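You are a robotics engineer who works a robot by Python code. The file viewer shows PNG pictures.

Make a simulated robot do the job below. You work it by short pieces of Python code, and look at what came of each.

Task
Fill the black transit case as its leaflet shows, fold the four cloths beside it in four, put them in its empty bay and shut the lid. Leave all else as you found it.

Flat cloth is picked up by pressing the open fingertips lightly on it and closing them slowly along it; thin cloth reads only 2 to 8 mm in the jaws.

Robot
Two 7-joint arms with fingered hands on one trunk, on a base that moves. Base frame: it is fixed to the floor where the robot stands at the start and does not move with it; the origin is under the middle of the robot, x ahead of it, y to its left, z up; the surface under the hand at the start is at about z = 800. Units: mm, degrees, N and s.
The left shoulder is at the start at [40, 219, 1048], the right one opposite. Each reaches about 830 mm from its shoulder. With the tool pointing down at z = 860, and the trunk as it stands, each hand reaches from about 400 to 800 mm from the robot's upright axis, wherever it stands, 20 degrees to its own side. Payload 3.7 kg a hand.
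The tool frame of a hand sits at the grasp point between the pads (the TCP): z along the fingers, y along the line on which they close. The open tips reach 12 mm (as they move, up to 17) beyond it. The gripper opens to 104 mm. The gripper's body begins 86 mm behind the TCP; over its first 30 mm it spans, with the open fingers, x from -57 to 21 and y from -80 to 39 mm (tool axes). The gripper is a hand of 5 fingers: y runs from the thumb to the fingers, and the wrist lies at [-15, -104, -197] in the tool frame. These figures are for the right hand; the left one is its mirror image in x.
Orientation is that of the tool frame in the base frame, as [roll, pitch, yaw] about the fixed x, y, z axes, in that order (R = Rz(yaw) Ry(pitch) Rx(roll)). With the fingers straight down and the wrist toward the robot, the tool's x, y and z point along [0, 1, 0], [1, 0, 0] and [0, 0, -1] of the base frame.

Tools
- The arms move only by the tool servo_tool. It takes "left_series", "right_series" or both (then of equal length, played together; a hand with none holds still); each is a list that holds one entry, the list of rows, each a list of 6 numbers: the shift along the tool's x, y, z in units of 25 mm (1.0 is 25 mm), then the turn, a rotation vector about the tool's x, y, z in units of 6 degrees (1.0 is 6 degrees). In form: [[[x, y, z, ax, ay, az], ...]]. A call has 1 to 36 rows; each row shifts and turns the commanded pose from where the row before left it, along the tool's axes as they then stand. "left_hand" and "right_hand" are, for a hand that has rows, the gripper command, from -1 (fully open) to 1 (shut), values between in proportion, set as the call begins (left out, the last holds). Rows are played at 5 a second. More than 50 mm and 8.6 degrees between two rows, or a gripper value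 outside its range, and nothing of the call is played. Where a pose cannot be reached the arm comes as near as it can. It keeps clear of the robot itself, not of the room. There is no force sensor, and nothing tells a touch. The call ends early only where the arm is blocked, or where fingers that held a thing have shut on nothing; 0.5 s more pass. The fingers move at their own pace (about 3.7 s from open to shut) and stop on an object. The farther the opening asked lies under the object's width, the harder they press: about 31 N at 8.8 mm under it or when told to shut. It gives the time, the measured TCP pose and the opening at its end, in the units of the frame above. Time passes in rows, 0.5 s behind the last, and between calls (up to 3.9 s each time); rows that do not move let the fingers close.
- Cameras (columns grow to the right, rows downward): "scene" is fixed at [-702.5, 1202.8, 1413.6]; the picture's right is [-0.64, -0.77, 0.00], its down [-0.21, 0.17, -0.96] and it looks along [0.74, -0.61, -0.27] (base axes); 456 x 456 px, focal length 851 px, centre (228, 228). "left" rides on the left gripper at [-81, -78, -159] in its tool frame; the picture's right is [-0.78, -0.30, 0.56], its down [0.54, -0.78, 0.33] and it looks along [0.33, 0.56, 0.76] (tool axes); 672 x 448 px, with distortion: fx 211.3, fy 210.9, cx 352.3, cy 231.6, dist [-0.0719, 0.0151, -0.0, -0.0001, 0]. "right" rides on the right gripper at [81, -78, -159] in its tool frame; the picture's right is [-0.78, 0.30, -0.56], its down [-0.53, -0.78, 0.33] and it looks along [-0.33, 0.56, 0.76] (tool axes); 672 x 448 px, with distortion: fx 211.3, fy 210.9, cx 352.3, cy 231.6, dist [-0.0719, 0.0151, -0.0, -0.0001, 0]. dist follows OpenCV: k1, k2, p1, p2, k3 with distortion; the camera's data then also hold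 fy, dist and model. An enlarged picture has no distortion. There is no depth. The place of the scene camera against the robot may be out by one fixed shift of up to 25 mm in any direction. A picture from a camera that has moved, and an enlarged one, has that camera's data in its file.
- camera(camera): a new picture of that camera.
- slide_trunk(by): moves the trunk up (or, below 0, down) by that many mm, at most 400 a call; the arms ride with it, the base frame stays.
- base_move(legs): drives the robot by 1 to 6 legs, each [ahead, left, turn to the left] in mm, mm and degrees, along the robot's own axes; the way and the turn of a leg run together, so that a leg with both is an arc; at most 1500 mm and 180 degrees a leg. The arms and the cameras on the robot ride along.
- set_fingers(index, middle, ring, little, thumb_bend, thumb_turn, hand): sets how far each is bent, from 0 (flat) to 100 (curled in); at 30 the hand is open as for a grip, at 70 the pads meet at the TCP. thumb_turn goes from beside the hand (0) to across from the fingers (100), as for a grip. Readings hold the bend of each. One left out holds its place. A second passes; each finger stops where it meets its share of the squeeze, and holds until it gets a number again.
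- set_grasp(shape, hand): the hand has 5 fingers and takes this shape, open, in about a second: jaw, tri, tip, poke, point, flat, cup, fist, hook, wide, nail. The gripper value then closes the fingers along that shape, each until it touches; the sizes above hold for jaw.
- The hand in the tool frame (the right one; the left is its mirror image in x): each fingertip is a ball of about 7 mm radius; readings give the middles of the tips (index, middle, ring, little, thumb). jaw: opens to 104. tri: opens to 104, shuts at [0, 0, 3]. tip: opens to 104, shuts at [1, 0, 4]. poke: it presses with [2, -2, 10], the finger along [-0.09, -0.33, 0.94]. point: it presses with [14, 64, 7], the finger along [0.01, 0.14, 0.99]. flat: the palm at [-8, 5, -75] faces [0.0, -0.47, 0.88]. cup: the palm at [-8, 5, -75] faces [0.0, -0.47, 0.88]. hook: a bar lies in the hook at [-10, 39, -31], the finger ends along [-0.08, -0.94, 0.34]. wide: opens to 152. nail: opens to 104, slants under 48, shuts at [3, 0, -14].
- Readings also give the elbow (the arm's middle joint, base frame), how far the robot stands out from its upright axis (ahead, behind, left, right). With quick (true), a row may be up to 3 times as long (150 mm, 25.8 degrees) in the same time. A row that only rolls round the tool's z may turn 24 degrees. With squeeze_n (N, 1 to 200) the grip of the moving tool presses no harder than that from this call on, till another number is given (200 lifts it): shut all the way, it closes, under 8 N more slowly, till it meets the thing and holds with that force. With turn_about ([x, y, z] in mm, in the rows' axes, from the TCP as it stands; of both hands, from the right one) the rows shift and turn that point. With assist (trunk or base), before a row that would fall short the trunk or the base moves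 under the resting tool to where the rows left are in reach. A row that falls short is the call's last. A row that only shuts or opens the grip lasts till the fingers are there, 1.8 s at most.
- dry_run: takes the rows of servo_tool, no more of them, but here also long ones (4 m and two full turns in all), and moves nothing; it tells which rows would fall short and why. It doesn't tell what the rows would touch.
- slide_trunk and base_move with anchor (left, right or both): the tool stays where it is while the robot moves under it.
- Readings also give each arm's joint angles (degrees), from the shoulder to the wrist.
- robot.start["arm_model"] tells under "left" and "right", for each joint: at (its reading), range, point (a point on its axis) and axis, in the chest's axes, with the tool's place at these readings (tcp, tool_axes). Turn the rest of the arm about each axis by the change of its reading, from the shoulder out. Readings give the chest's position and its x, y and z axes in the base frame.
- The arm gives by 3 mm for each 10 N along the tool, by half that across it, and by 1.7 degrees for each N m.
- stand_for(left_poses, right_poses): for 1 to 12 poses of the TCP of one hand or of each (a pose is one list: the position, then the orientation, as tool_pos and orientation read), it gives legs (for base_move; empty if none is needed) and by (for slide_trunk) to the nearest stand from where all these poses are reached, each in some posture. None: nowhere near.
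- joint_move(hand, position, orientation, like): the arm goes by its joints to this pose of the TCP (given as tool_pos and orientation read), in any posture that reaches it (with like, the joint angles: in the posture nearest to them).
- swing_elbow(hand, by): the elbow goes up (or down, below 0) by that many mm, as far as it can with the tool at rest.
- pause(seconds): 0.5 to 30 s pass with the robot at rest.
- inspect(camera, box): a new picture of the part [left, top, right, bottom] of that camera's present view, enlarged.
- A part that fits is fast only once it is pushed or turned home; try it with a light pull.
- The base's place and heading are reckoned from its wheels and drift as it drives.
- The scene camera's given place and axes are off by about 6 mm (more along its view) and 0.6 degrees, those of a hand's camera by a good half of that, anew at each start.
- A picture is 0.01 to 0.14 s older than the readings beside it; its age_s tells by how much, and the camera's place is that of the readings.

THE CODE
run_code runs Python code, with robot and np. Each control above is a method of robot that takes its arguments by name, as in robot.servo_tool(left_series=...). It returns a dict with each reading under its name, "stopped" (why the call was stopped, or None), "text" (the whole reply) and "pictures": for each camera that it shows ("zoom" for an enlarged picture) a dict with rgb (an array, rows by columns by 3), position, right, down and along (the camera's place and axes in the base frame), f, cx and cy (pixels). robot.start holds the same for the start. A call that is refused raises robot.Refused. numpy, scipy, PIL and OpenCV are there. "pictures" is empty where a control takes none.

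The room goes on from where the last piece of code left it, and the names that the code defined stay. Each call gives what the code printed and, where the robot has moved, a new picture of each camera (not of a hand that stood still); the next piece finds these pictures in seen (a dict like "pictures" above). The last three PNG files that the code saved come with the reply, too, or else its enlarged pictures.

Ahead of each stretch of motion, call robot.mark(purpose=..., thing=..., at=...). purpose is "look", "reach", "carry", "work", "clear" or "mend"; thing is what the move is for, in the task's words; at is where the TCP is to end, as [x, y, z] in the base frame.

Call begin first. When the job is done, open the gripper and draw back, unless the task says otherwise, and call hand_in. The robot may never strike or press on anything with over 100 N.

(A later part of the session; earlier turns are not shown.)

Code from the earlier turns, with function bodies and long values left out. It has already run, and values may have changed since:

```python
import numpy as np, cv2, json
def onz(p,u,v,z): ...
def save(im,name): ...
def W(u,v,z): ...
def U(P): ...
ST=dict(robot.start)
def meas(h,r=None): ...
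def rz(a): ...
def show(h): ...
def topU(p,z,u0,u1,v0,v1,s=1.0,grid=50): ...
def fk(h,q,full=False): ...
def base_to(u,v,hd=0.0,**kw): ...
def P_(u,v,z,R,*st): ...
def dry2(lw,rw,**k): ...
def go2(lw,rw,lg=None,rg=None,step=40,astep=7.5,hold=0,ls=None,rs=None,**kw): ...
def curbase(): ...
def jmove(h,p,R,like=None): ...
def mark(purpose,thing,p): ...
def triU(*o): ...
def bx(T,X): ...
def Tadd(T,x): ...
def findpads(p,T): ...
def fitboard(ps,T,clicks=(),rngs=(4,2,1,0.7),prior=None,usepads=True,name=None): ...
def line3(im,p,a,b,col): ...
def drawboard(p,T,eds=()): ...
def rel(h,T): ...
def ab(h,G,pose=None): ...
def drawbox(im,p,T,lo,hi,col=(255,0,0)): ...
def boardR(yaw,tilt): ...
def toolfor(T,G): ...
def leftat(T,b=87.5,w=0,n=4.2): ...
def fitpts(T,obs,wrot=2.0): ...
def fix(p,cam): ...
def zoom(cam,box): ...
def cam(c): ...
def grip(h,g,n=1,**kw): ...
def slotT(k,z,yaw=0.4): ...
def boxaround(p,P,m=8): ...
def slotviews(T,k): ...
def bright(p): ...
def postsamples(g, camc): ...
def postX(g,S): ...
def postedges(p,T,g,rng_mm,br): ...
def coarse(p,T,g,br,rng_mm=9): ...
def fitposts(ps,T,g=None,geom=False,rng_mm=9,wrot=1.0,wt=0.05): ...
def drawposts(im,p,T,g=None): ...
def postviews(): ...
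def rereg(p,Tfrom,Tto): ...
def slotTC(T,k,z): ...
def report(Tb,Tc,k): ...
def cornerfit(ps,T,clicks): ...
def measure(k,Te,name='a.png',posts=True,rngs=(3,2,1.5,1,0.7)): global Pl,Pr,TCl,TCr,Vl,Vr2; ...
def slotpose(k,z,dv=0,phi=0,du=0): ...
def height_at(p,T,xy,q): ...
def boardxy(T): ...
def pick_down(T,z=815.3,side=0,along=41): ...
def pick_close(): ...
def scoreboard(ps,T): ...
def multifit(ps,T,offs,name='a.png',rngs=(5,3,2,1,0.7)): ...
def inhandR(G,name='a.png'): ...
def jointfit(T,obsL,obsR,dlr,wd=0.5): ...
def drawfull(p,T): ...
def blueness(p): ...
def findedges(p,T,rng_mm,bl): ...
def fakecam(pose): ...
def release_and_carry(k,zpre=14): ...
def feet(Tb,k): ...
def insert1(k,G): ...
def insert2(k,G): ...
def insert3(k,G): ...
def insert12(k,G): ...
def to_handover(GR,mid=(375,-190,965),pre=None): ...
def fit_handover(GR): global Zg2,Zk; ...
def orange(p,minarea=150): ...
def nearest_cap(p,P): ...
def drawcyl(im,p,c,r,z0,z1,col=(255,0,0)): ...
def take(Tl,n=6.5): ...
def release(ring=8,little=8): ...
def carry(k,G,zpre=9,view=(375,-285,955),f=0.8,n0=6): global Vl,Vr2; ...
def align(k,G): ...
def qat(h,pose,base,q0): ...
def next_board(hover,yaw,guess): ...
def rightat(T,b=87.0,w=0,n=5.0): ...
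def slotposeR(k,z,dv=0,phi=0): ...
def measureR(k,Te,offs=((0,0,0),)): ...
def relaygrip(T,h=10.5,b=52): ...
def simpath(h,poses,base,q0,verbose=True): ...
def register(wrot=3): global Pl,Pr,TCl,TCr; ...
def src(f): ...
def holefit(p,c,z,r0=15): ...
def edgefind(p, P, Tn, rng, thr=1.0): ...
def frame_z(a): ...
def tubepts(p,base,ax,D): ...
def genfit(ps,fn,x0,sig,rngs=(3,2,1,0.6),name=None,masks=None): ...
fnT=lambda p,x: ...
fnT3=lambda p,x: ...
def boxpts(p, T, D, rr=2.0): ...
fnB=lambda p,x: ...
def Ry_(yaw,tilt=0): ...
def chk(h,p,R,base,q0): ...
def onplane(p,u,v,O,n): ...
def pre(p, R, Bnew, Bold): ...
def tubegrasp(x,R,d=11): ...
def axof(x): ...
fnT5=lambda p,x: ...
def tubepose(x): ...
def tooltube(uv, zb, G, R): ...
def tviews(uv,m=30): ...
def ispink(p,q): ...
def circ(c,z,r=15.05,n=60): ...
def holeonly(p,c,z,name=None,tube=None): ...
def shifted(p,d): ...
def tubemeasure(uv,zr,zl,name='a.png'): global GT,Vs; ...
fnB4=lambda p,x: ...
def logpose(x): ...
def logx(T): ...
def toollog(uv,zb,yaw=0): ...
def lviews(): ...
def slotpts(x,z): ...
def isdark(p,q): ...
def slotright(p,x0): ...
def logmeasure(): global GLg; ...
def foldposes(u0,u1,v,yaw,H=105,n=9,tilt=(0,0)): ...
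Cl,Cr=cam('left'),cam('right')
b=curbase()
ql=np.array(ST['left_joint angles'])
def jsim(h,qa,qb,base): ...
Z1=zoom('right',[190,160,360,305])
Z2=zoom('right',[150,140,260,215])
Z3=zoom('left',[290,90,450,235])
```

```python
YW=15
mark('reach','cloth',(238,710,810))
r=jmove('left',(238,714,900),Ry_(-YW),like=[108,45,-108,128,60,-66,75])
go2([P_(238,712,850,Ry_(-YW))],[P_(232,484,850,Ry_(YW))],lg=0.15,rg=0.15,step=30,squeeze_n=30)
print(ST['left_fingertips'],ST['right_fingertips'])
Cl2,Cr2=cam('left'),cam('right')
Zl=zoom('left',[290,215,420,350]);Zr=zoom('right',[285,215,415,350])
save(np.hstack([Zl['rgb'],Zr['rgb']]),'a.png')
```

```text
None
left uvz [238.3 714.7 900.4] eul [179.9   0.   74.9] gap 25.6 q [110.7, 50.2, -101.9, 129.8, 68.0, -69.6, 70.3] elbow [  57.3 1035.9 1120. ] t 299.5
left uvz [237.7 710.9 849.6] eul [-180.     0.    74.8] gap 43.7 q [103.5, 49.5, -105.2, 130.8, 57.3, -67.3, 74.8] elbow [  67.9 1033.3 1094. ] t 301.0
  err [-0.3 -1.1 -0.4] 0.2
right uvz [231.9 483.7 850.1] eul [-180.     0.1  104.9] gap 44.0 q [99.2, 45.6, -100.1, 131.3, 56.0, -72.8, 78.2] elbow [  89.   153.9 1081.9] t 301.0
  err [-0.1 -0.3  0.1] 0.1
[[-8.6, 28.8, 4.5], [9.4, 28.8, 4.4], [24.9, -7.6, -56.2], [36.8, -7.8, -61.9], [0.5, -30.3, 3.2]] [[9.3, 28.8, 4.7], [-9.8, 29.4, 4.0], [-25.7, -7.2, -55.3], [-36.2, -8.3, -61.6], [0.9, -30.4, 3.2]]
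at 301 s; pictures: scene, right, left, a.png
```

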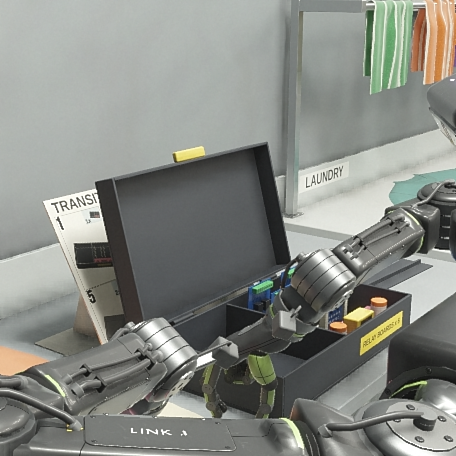

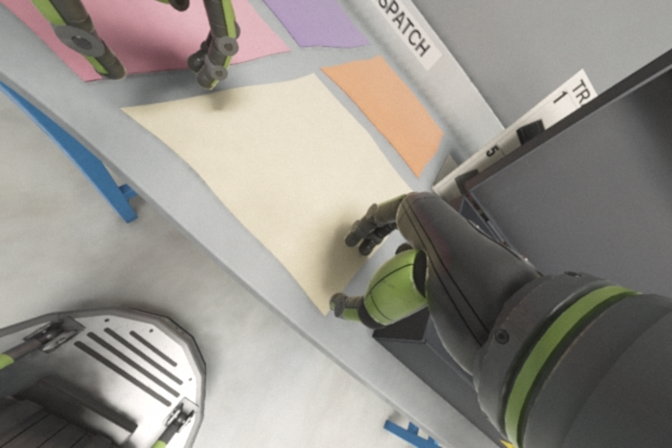

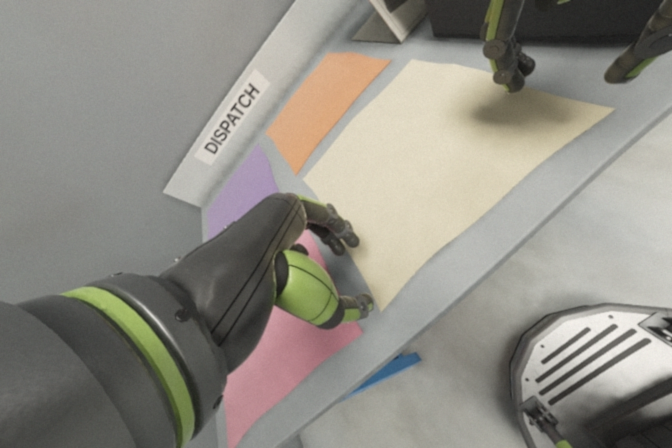

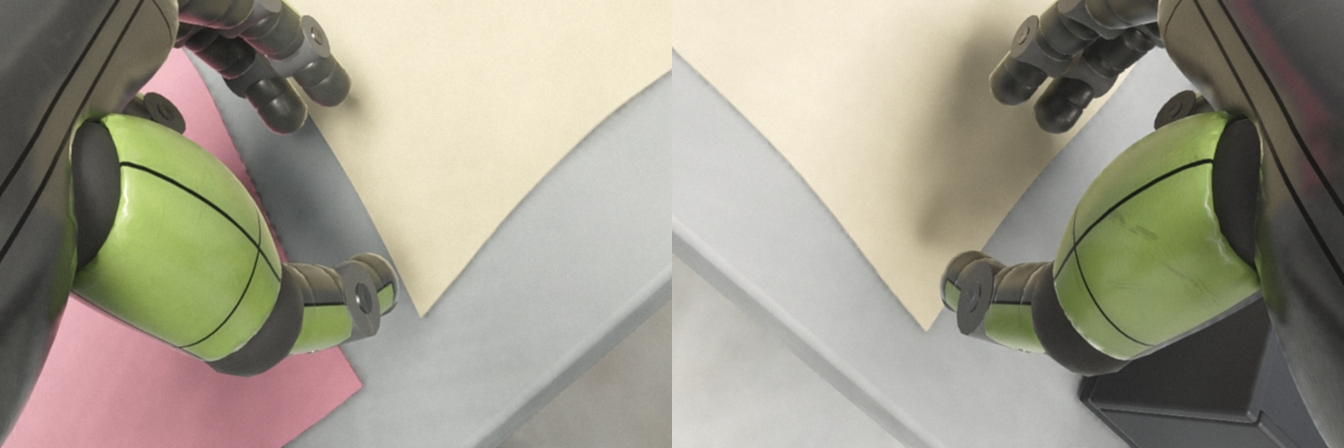

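```python
print('L corner',triU((Zl,424,318),(Cr2,121,108)),'R corner',triU((Zr,255,331),(Cl2,615,108)))
print('own stereo R',triU((Zr,255,331),(Z1,546,424)),'own stereo L',triU((Zl,424,318),(Cl,434,193)))
print('far',triU((Cl2,304,179),(Cr2,315,74)),triU((Cl2,412,60),(Cr,397,199)))
for z in (796,799): print(z,U(onz(Zl,424,318,z)),U(onz(Zr,255,331,z)))
save(np.hstack([topU(Cl2,798,150,520,420,780,1.8),topU(Cr2,798,150,520,420,780,1.8)]),'a.png')
```

```text
L corner (array([209.8, 730.8, 796. ]), [0.5, 0.5]) R corner (array([198.1, 461.8, 801.2]), [2.6, 2.6])
own stereo R (array([197.3, 465.8, 812.6]), [0.2, 0.2]) own stereo L (array([211.9, 732.2, 791.9]), [1.2, 1.2])
far (array([464.6, 707.2, 808.5]), [1.1, 1.1]) (array([514. , 423.4, 780.5]), [12.2, 12.2])
796 [209.4 730.8 796. ] [202.5 459.1 796. ]
799 [208.4 729.7 799. ] [201.6 460.3 799. ]
at 301 s; pictures: a.png
```

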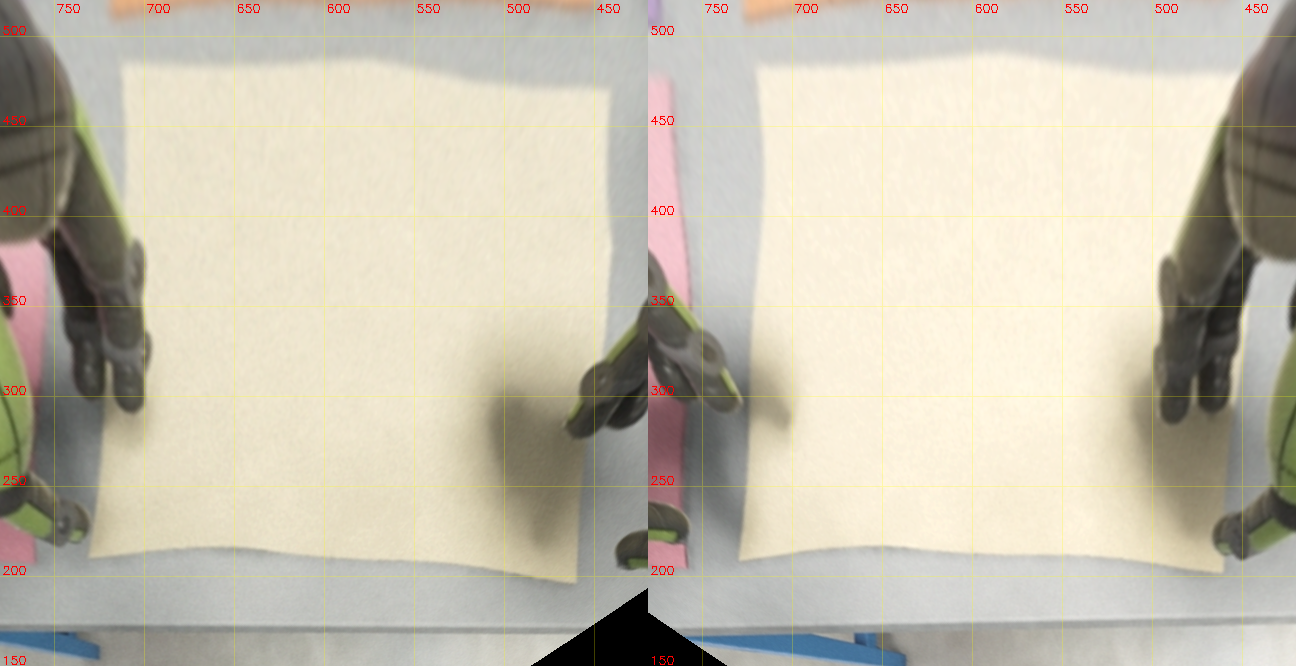

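```python
CMD={}
def g2(lw,rw,**k):
    # like go2, but planned from the commanded poses, so that pressing is not counted twice
    r=go2(lw,rw,ls=CMD.get('left'),rs=CMD.get('right'),**k);CMD['left']=tuple(lw[-1][:2]);CMD['right']=tuple(rw[-1][:2]);return r
RLc,RRc=Ry_(-YW),Ry_(YW)
pL=np.array([243.3,709.8]);pR=np.array([236.3,480.2])
g2([P_(*pL,818,RLc,17),P_(*pL,808.5,RLc,4.8)],[P_(*pR,818,RRc,17),P_(*pR,808.5,RRc,4.8)])
print(ST['left_fingertips'],ST['right_fingertips'])
def closeups(name='a.png'):
    global Zl,Zr,Xl,Xr
    Zl=zoom('left',[290,215,420,350]);Zr=zoom('right',[285,215,415,350])
    cl,cr=cam('left'),cam('right');pl,pr=U(meas('left')[0]),U(meas('right')[0])
    bb=lambda c,p:boxaround(c,[W(p[0]+i,p[1]+j,p[2]+k) for i in (-50,50) for j in (-25,25) for k in (-22,25)],2)
    ims=[Zl['rgb'],Zr['rgb']]
    try:
        Xl=zoom('right',bb(cr,pl));Xr=zoom('left',bb(cl,pr));save(np.vstack([np.hstack(ims),np.hstack([Xl['rgb'],Xr['rgb']])]),name)
    except Exception as e: print(e);save(np.hstack(ims),name)
closeups()
```

```text
left uvz [242.9 710.2 810.3] eul [179.9   0.1  75.2] gap 44.0 q [97.4, 48.4, -107.3, 129.0, 49.4, -65.3, 77.4] elbow [  75.4 1029.2 1071.1] t 302.1
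  err [-0.4  0.4  1.8] 0.2
right uvz [236.2 479.9 811.4] eul [179.8   0.1 104.8] gap 44.2 q [93.5, 45.7, -102.7, 130.0, 48.2, -70.5, 79.3] elbow [  90.8  153.5 1057.8] t 302.1
  err [-0.1 -0.3  2.9] 0.3
[[-8.6, 28.8, 4.5], [8.9, 29.4, 4.1], [24.9, -7.6, -56.2], [36.8, -7.8, -61.9], [0.5, -30.3, 3.2]] [[9.3, 28.8, 4.7], [-9.8, 29.4, 4.0], [-25.7, -7.2, -55.3], [-36.2, -8.3, -61.6], [0.9, -30.4, 3.2]]
at 302 s; pictures: scene, right, left, a.png
```

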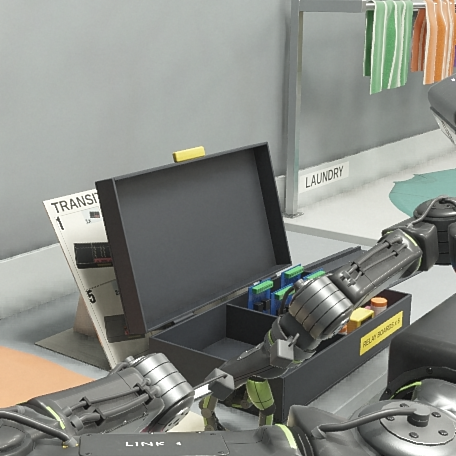

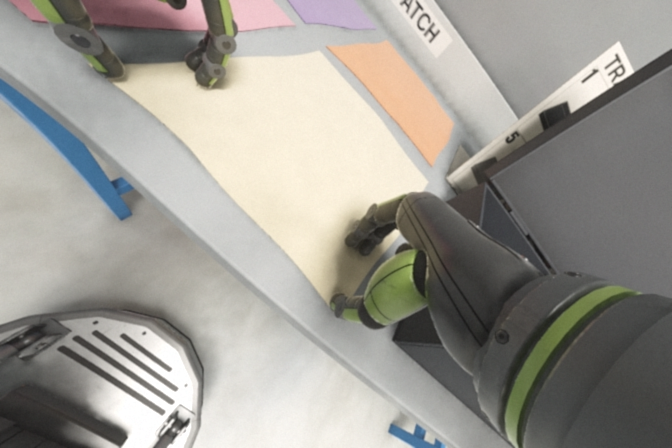

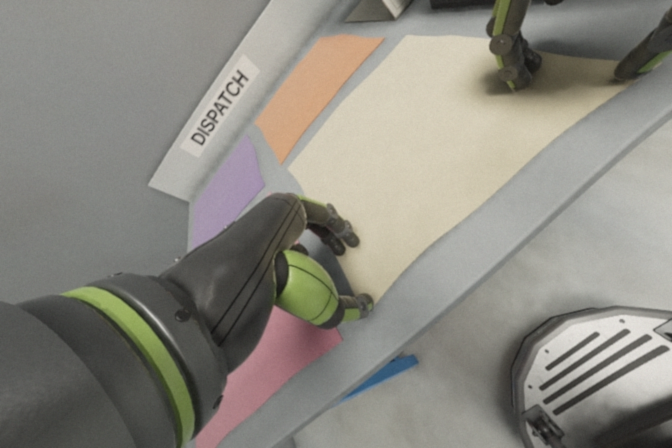

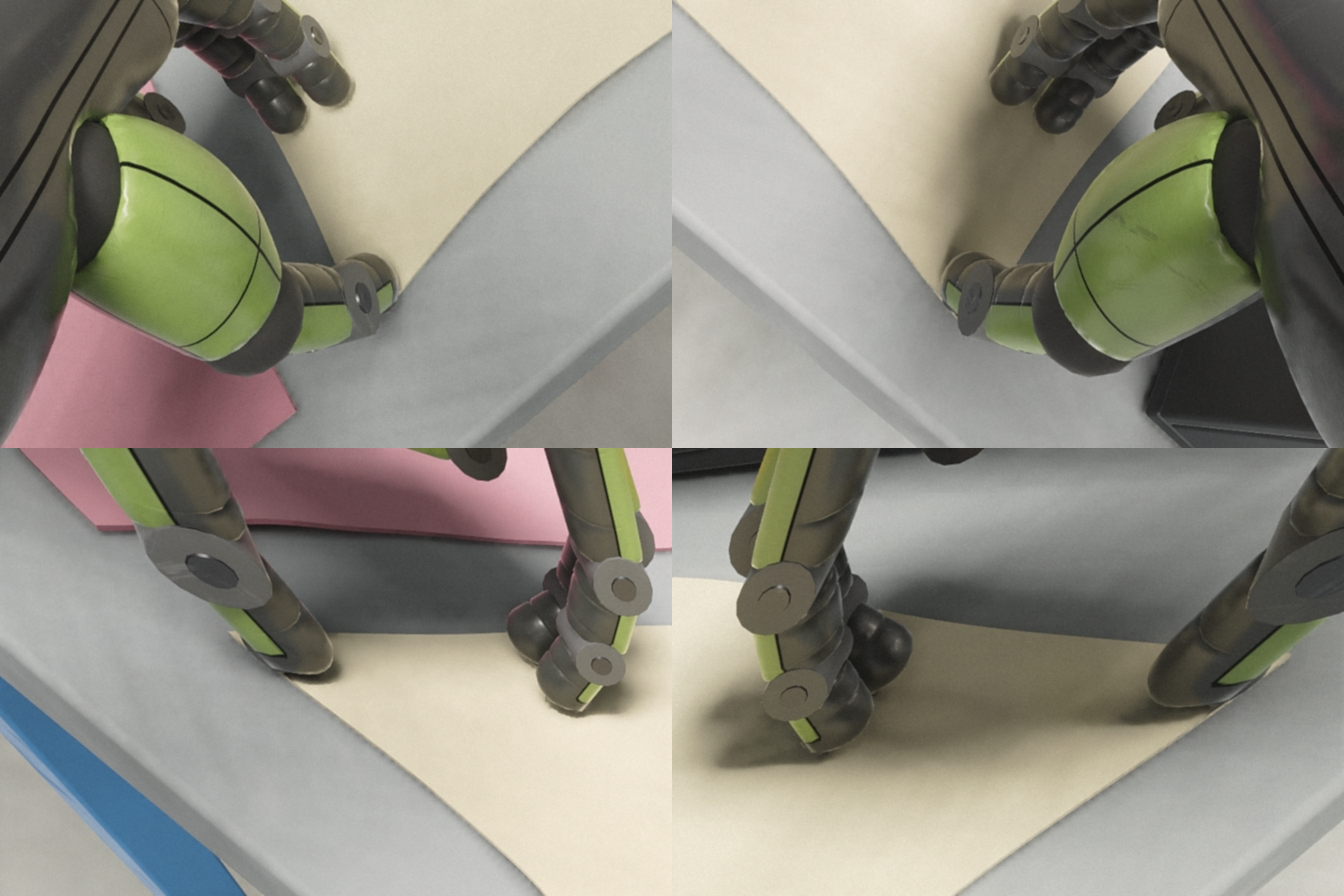

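```python
RLc,RRc=Ry_(-YW,-1.1),Ry_(YW,-1.1)
g2([P_(*pL,808.5,RLc)],[P_(*pR,809.6,RRc)],lg=1,rg=1,hold=8,squeeze_n=30)
print(ST['left_finger_gap'],ST['left_fingertips'],ST['right_finger_gap'],ST['right_fingertips'])
closeups()
```

```text
left uvz [243.3 709.3 811. ] eul [179.1   0.1  75.2] gap 0.0 q [98.3, 48.3, -108.4, 129.4, 48.3, -64.8, 78.5] elbow [  75.4 1029.4 1074.1] t 304.4
  err [ 0.  -0.5  2.5] 0.3
right uvz [236.1 480.8 812.4] eul [179.   -0.3 104.9] gap 0.0 q [93.3, 46.1, -102.5, 130.5, 47.2, -70.2, 79.9] elbow [  89.5  151.9 1057. ] t 304.4
  err [-0.2  0.6  2.8] 0.3
0.0 [[-9.9, 3.3, 4.2], [9.9, -2.9, 0.9], [25.1, -6.5, -57.9], [35.4, -7.5, -63.6], [-0.7, -7.4, 4.0]] 0.0 [[11.5, 0.5, 3.6], [-6.2, 2.9, 3.7], [-24.7, -6.7, -56.9], [-35.7, -8.0, -63.4], [0.7, -11.2, 3.5]]
at 305 s; pictures: scene, right, left, a.png
```

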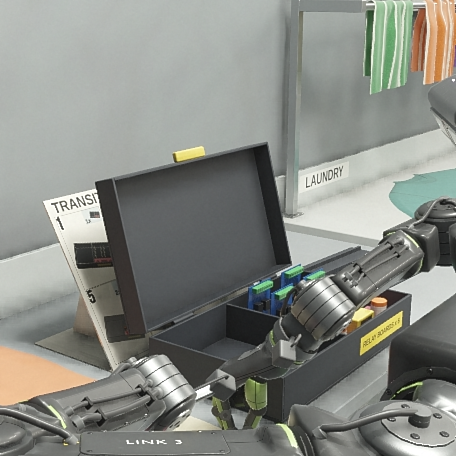

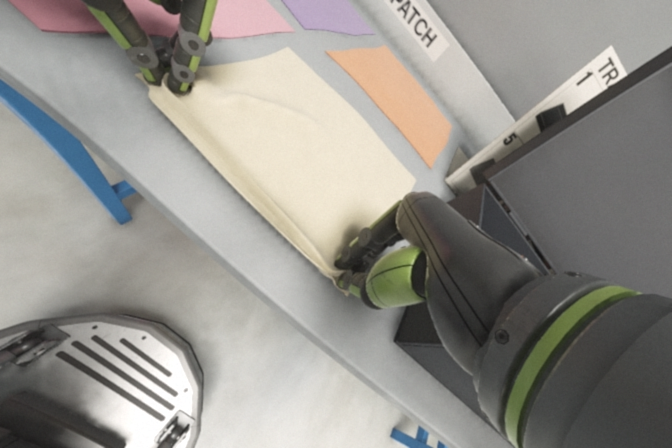

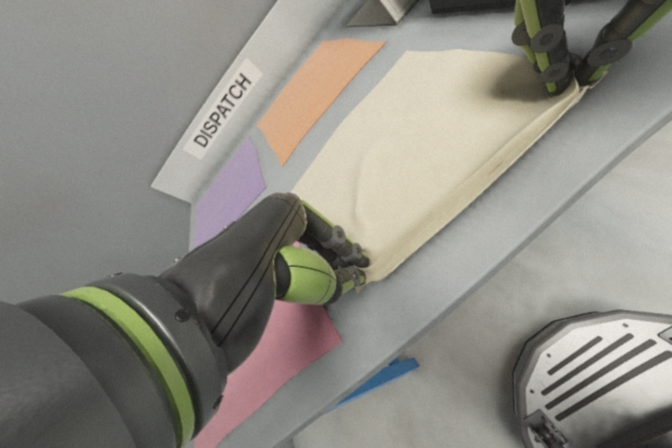

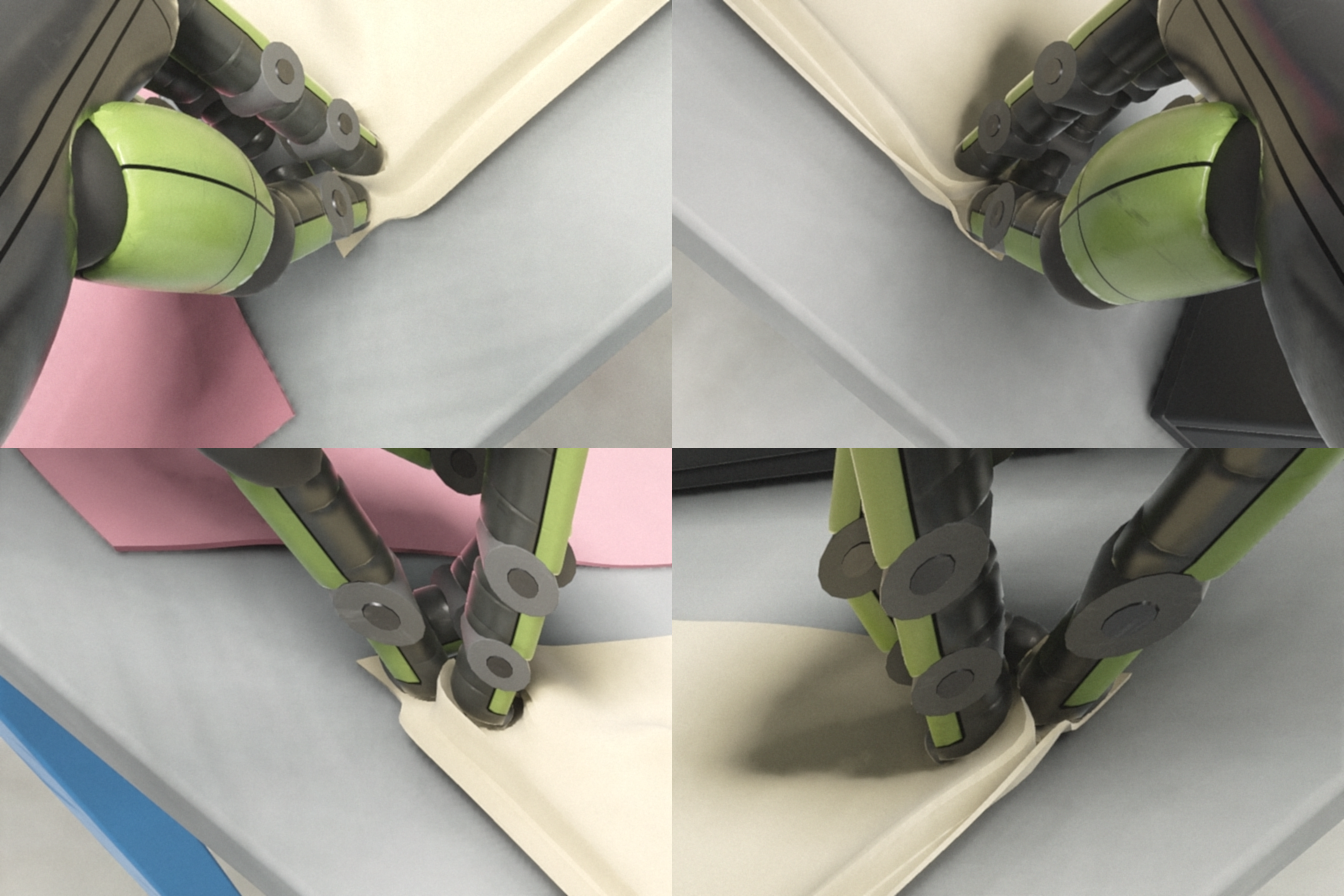

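```python
print(ST['left_bend'],ST['right_bend'])
mark('work','cloth',(430,700,815))
g2([P_(pL[0]+2,pL[1],822,RLc,7),P_(pL[0]+12,pL[1],848,RLc,14)],[P_(pR[0]+2,pR[1],823,RRc,7),P_(pR[0]+12,pR[1],849,RRc,14)])
print(ST['left_finger_gap'],ST['left_fingertips'],ST['right_finger_gap'],ST['right_fingertips'])
closeups()
```

```text
[69.0, 73.0, 97.0, 97.0, 70.0, 100.0] [70.0, 71.0, 96.0, 97.0, 70.0, 100.0]
left uvz [255.1 709.8 848.1] eul [179.3   0.1  75.3] gap 0.0 q [102.5, 48.4, -105.2, 127.5, 56.4, -65.9, 73.9] elbow [  73.1 1029.  1093.1] t 306.2
  err [-0.2 -0.   0.1] 0.5
right uvz [248.  481.  848.4] eul [179.1  -0.3 104.8] gap 0.0 q [98.2, 46.0, -100.2, 128.7, 54.8, -70.7, 76.4] elbow [  88.3  152.1 1079.9] t 306.2
  err [-0.3  0.8 -0.6] 0.4
0.0 [[-10.0, 3.6, 3.9], [9.0, -2.7, 1.0], [24.6, -5.0, -64.6], [37.0, -5.8, -70.5], [-2.5, -6.0, 2.8]] 0.0 [[9.6, 0.5, 4.2], [-8.1, 2.8, 4.5], [-25.1, -4.7, -66.5], [-37.0, -6.2, -70.5], [0.0, -9.2, 2.6]]
at 307 s; pictures: scene, right, left, a.png
```

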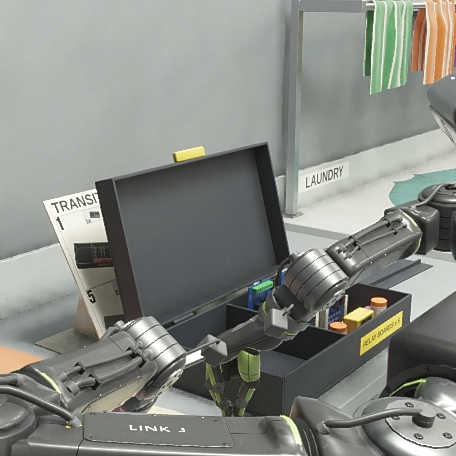

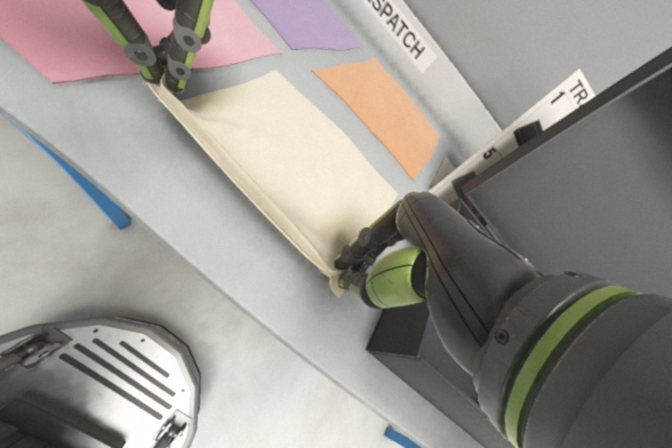

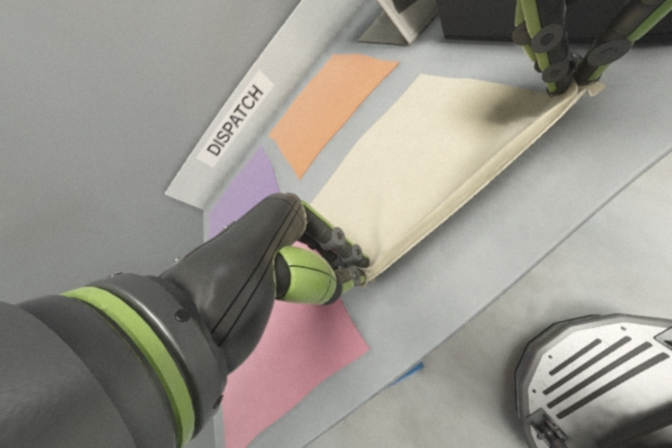

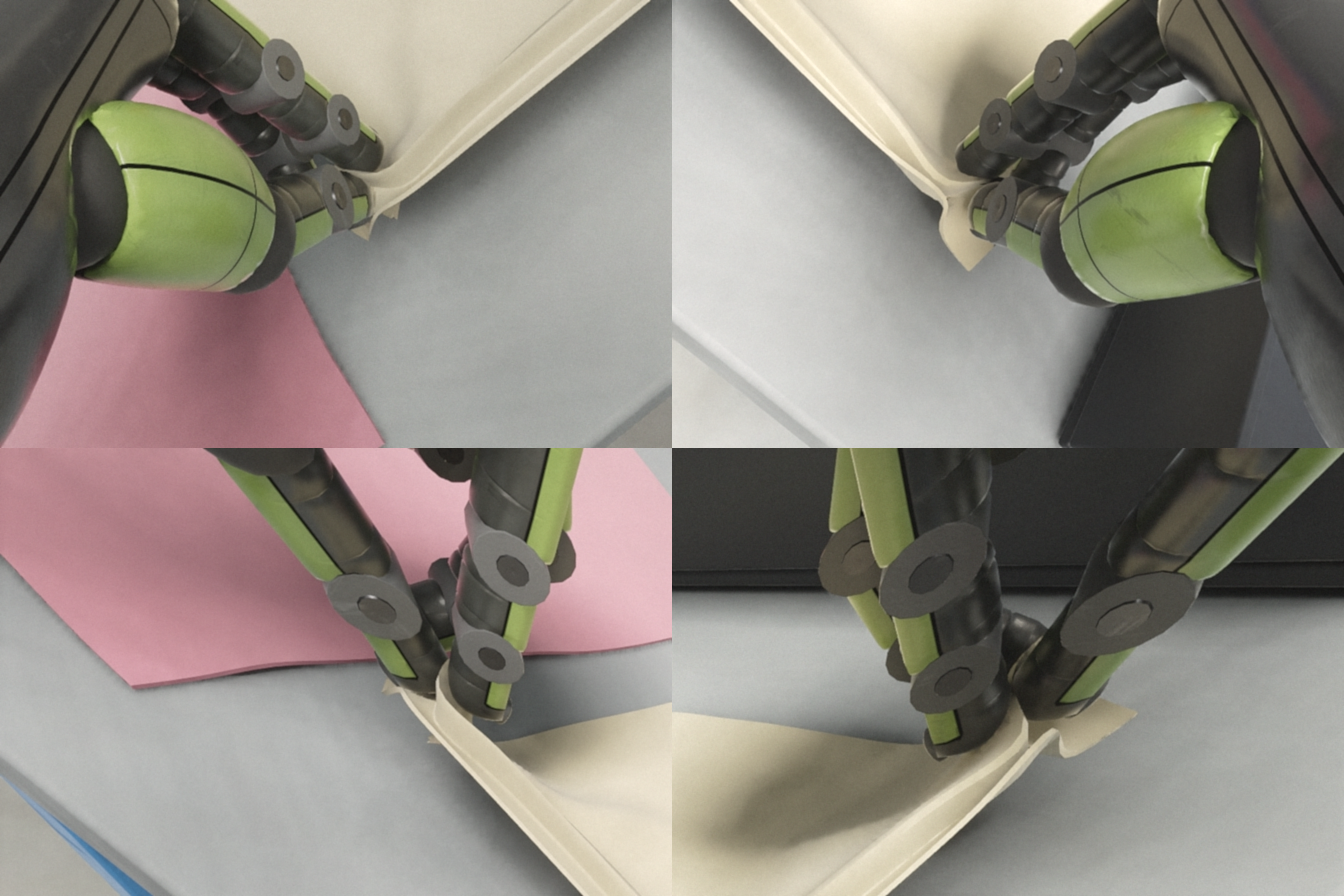

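```python
def tops(name='a.png',u0=150,u1=520,v0=420,v1=780,z=799,s=1.8):
    global Tl_,Tr_
    out=[]
    for c in ('left','right'):
        p=cam(c);bxs=boxaround(p,[W(a,b,z) for a in (u0+40,u1) for b in (v0,v1)],0)
        try: zz=zoom(c,bxs)
        except Exception as e: zz=p
        out.append(topU(zz if False else p,z,u0,u1,v0,v1,s))
        if c=='left': Tl_=p
        else: Tr_=p
    save(np.hstack(out),name)
tops()
print(triU((Tl_,420,74),(Tr_,398,196)),U(onz(Tl_,420,74,799)),U(onz(Tr_,276,70,799)))
```

```text
(array([441.7, 469.1, 803.8]), [1.2, 1.2]) [446.4 465.8 799. ] [432.3 736.7 799. ]
at 311 s; pictures: a.png
```

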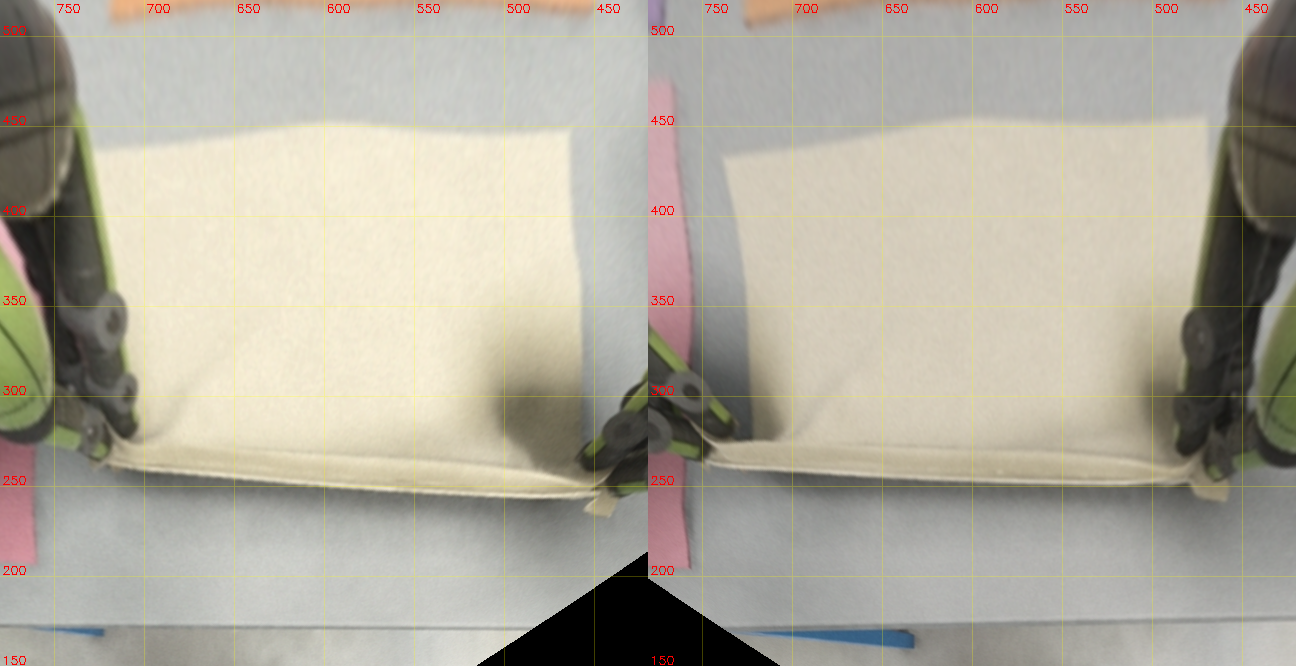

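```python
def arcw(p0,p1,H,R,n=8,zend=818,t0=0.0):
    out=[]
    for t in np.linspace(t0,1,n+1)[1:]:
        a=np.pi*t;f=(1-np.cos(a))/2;q=np.array(p0)+(np.array(p1)-np.array(p0))*f
        out.append(P_(q[0],q[1],811+(zend-811)*f+H*np.sin(a),R,45))
    return out
eL=np.array([391,712.]);eR=np.array([402,483.])
lw=arcw((243,710),eL,64,RLc,7,818,0.19);rw=arcw((236,480),eR,64,RRc,7,819,0.19)
print([U(w[0]).round(0) for w in lw])
g2(lw,rw)
print(ST['left_finger_gap'],ST['left_fingertips'],ST['right_finger_gap'],ST['right_fingertips'])
closeups();tops('b.png')
```

```text
[array([275., 710., 865.]), array([299., 711., 876.]), array([326., 711., 878.]), array([351., 711., 873.]), array([372., 712., 860.]), array([386., 712., 841.]), array([391., 712., 818.])]
left uvz [391.2 712.5 817.6] eul [179.2  -0.1  75.2] gap 0.0 q [97.1, 37.4, -105.9, 95.6, 63.2, -52.4, 55.6] elbow [ 114.3  982.6 1075.3] t 317.1
  err [ 0.2  0.5 -0.4] 0.4
right uvz [401.8 483.6 818.4] eul [179.1  -0.1 104.8] gap 0.0 q [93.2, 34.0, -100.4, 92.3, 61.7, -55.8, 55.1] elbow [ 128.8  205.8 1059.3] t 317.1
  err [-0.2  0.6 -0.6] 0.3
0.0 [[-10.0, 3.6, 3.9], [9.0, -2.7, 1.0], [24.6, -5.0, -64.6], [37.0, -5.8, -70.5], [-2.5, -6.0, 2.8]] 0.0 [[9.6, 0.5, 4.2], [-8.1, 2.8, 4.5], [-25.1, -4.7, -66.5], [-37.0, -6.2, -70.5], [0.0, -9.2, 2.6]]
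at 317 s; pictures: scene, right, left, a.png, b.png
```

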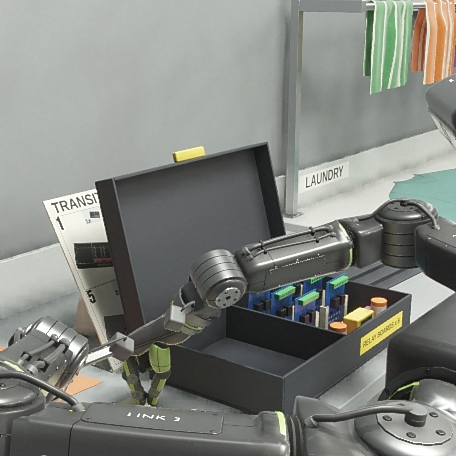

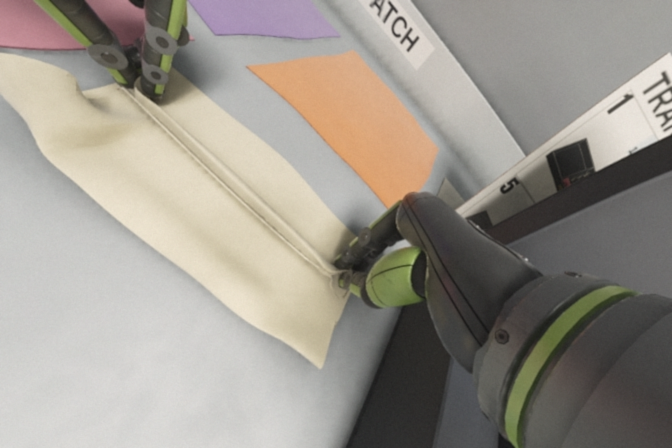

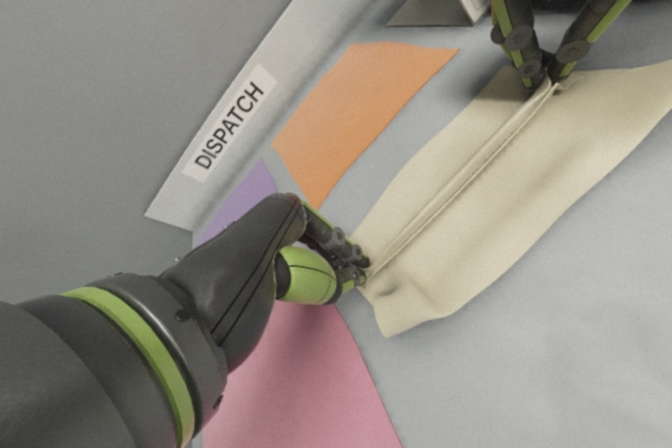

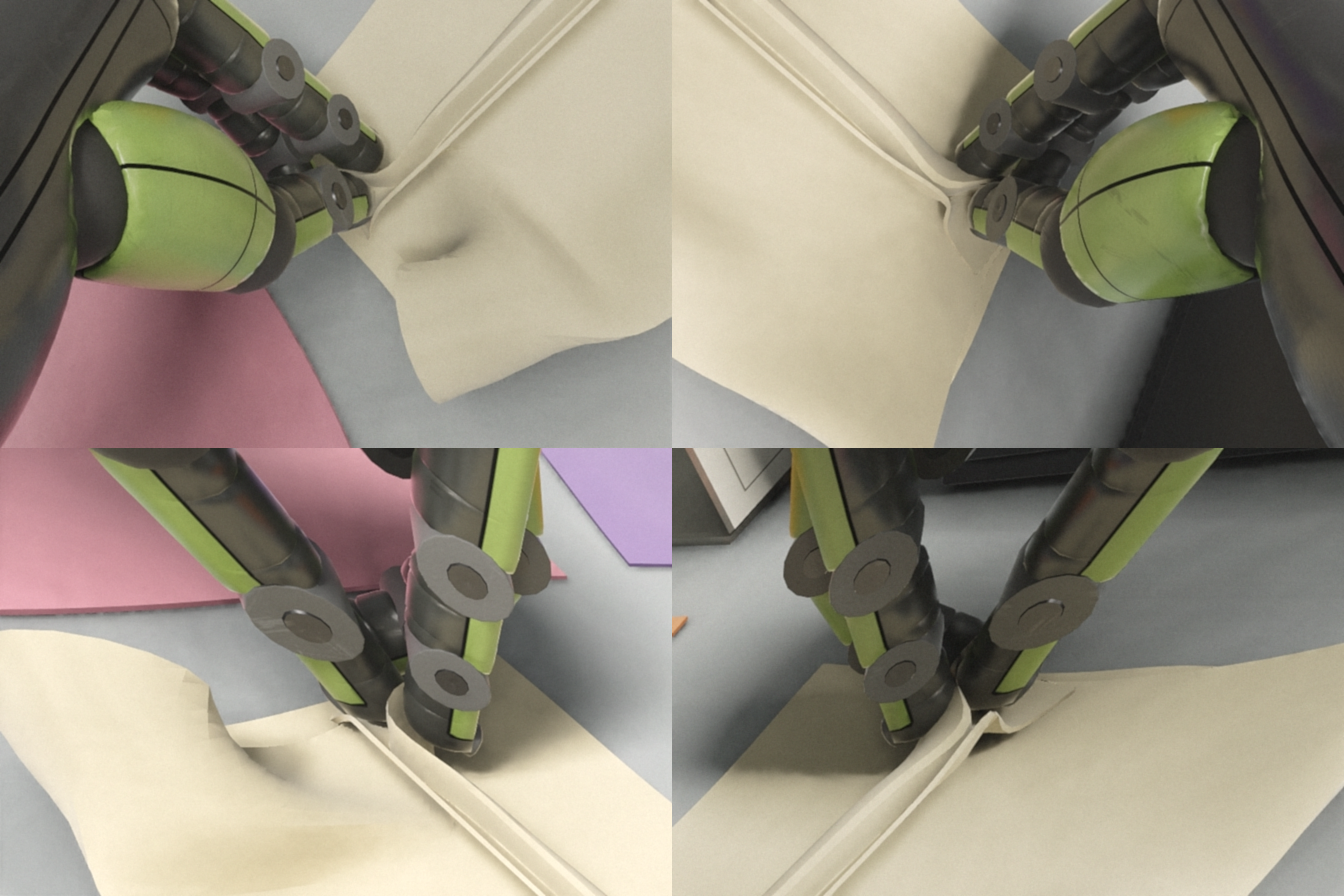

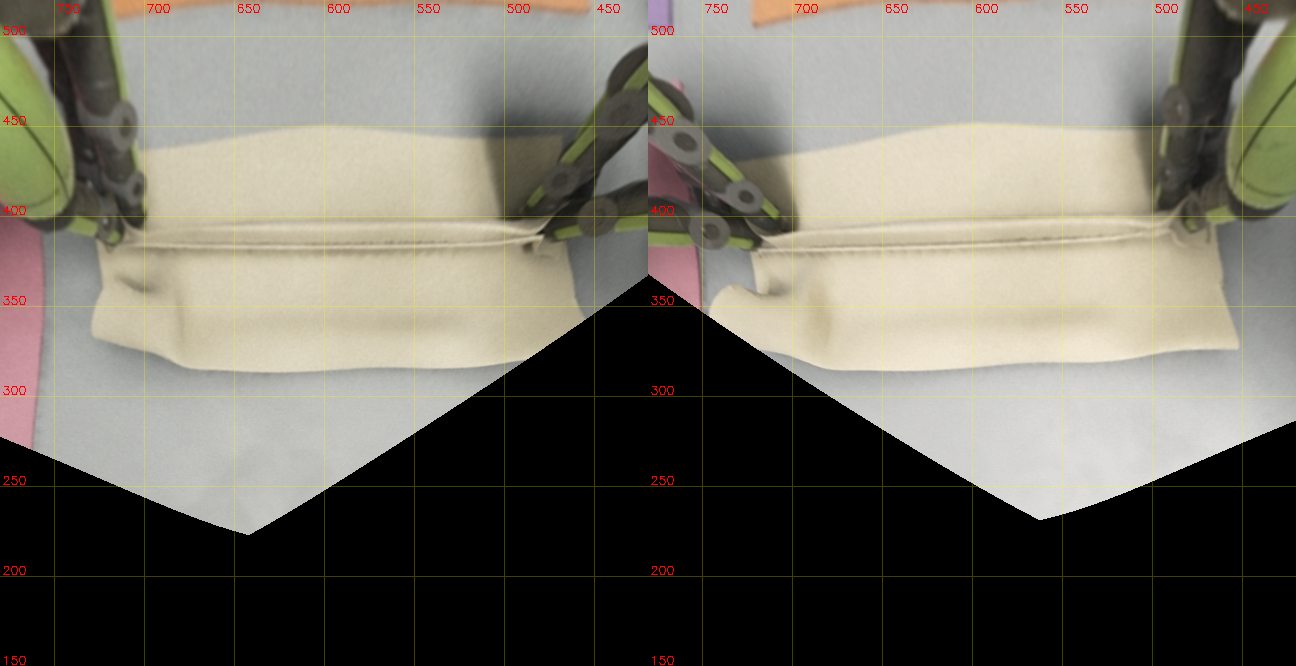

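```python
mark('clear','cloth',(425,600,860))
lw=[P_(*eL,818,RLc),P_(*eL,818,RLc),P_(eL[0]+28,eL[1],822,RLc,5),P_(eL[0]+34,eL[1],855,RLc,17)]
rw=[P_(*eR,819,RRc),P_(*eR,819,RRc),P_(eR[0]+28,eR[1],823,RRc,5),P_(eR[0]+34,eR[1],856,RRc,17)]
g2(lw,rw,lg=0.15,rg=0.15)
print(ST['left_finger_gap'],ST['right_finger_gap'])
tops('b.png',250,520)
```

```text
left uvz [424.8 714.1 854.8] eul [178.9   0.1  75.3] gap 44.8 q [99.8, 34.3, -104.0, 86.8, 71.5, -52.8, 46.9] elbow [ 122.   968.3 1088.8] t 320.6
  err [-0.2  2.1 -0.2] 0.3
right uvz [436.1 482.6 855.3] eul [179.    0.  105.2] gap 44.4 q [96.1, 30.6, -98.5, 82.7, 69.6, -56.0, 45.6] elbow [ 136.8  222.6 1074. ] t 320.6
  err [ 0.1 -0.4 -0.7] 0.2
44.8 44.4
at 321 s; pictures: scene, right, left, b.png
```

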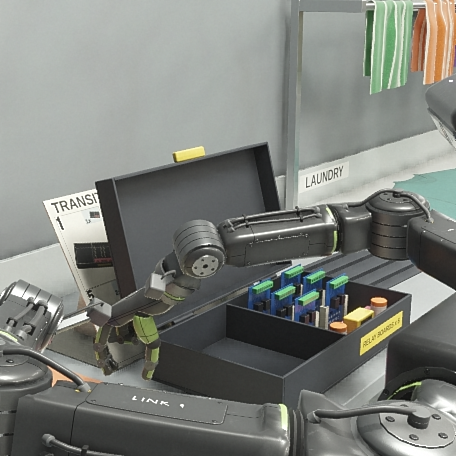

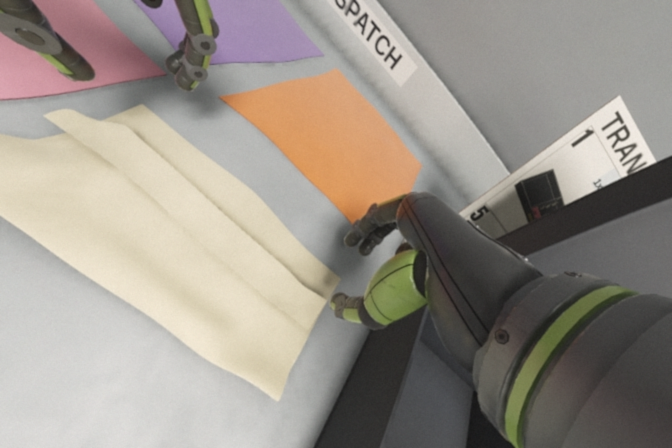

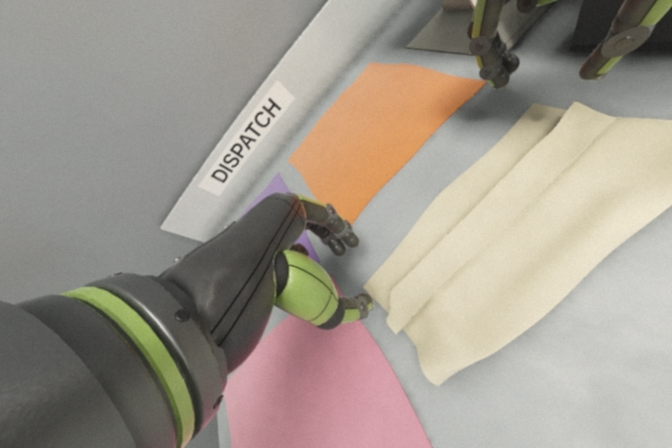

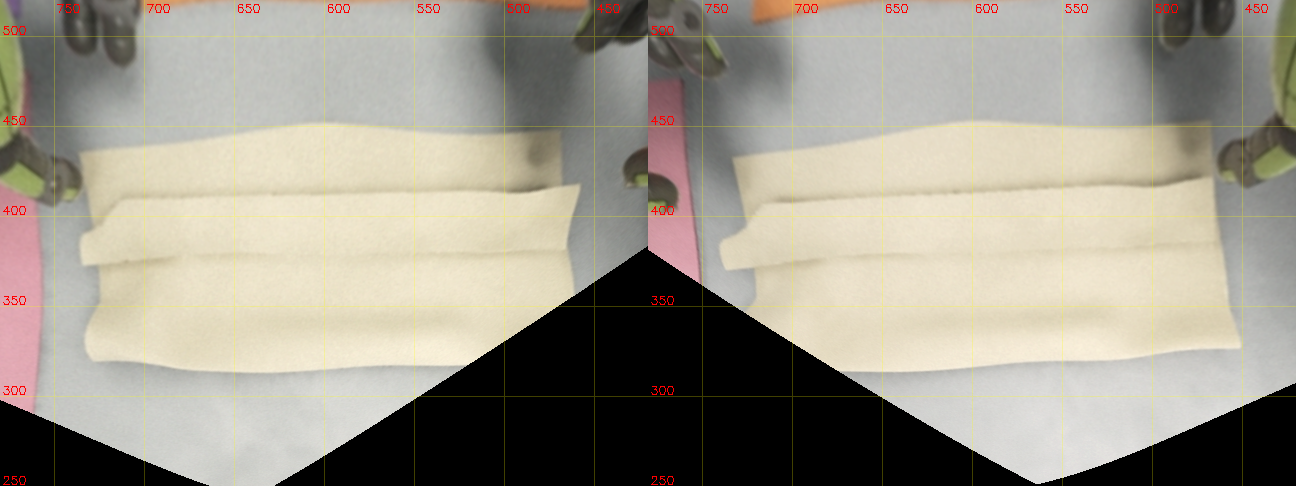

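```python
RLs,RRs=Ry_(-24,-7),Ry_(24,-7)
def thumbat(h,u,v,zb,R,*st):
    t=np.array(ST[h+'_fingertips'][4]);p=np.array([u,v,zb+7.])-R@t;return P_(*p,R,*st)
ZS={'left':800.3,'right':801.3}   # height of the thumb's underside on one layer
mark('mend','cloth',(465,600,825))
lw=[thumbat('left',380,694,ZS['left']+22,RLs,22),thumbat('left',383,694,ZS['left']+5,RLs,9),thumbat('left',440,696,ZS['left']+6,RLs,9.5),thumbat('left',446,696,ZS['left']+40,RLs,18)]
rw=[thumbat('right',385,497,ZS['right']+22,RRs,22),thumbat('right',388,497,ZS['right']+5,RRs,9),thumbat('right',445,498,ZS['right']+6,RRs,9.5),thumbat('right',451,498,ZS['right']+40,RRs,18)]
print([U(w[0]).round(0) for w in lw],[U(w[0]).round(0) for w in rw])
dry2(lw,rw,ls=CMD['left'],rs=CMD['right'])
g2(lw,rw)
tops('b.png',250,520)
```

```text
[array([407., 682., 835.]), array([410., 682., 818.]), array([467., 684., 819.]), array([473., 684., 853.])] [array([412., 508., 836.]), array([415., 508., 819.]), array([472., 509., 820.]), array([478., 509., 854.])]
13 every row is in reach
left fingertips at the last pose, as now bent (base frame): [[321.0, 766.0, 852.0], [324.0, 784.0, 852.0], [284.0, 807.0, 906.0], [285.0, 819.0, 913.0], [265.0, 785.0, 846.0]]
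right fingertips at the last pose, as now bent (base frame): [[358.0, 635.0, 853.0], [369.0, 621.0, 853.0], [345.0, 582.0, 907.0], [351.0, 572.0, 914.0], [317.0, 592.0, 847.0]]
left uvz [474.2 686.3 852.6] eul [173.2  -0.1  66.4] gap 44.8 q [96.4, 28.4, -102.8, 74.2, 76.4, -42.3, 31.6] elbow [ 139.3  939.3 1075. ] t 323.7
  err [ 0.9  2.5 -0.9] 0.5
right uvz [478.  509.7 853.3] eul [172.9  -0.2 114. ] gap 44.4 q [92.8, 26.0, -96.6, 72.4, 72.4, -45.7, 31.9] elbow [ 148.8  245.5 1059.1] t 323.7
  err [ 0.2  0.5 -1.2] 0.2
at 324 s; pictures: scene, right, left, b.png
```

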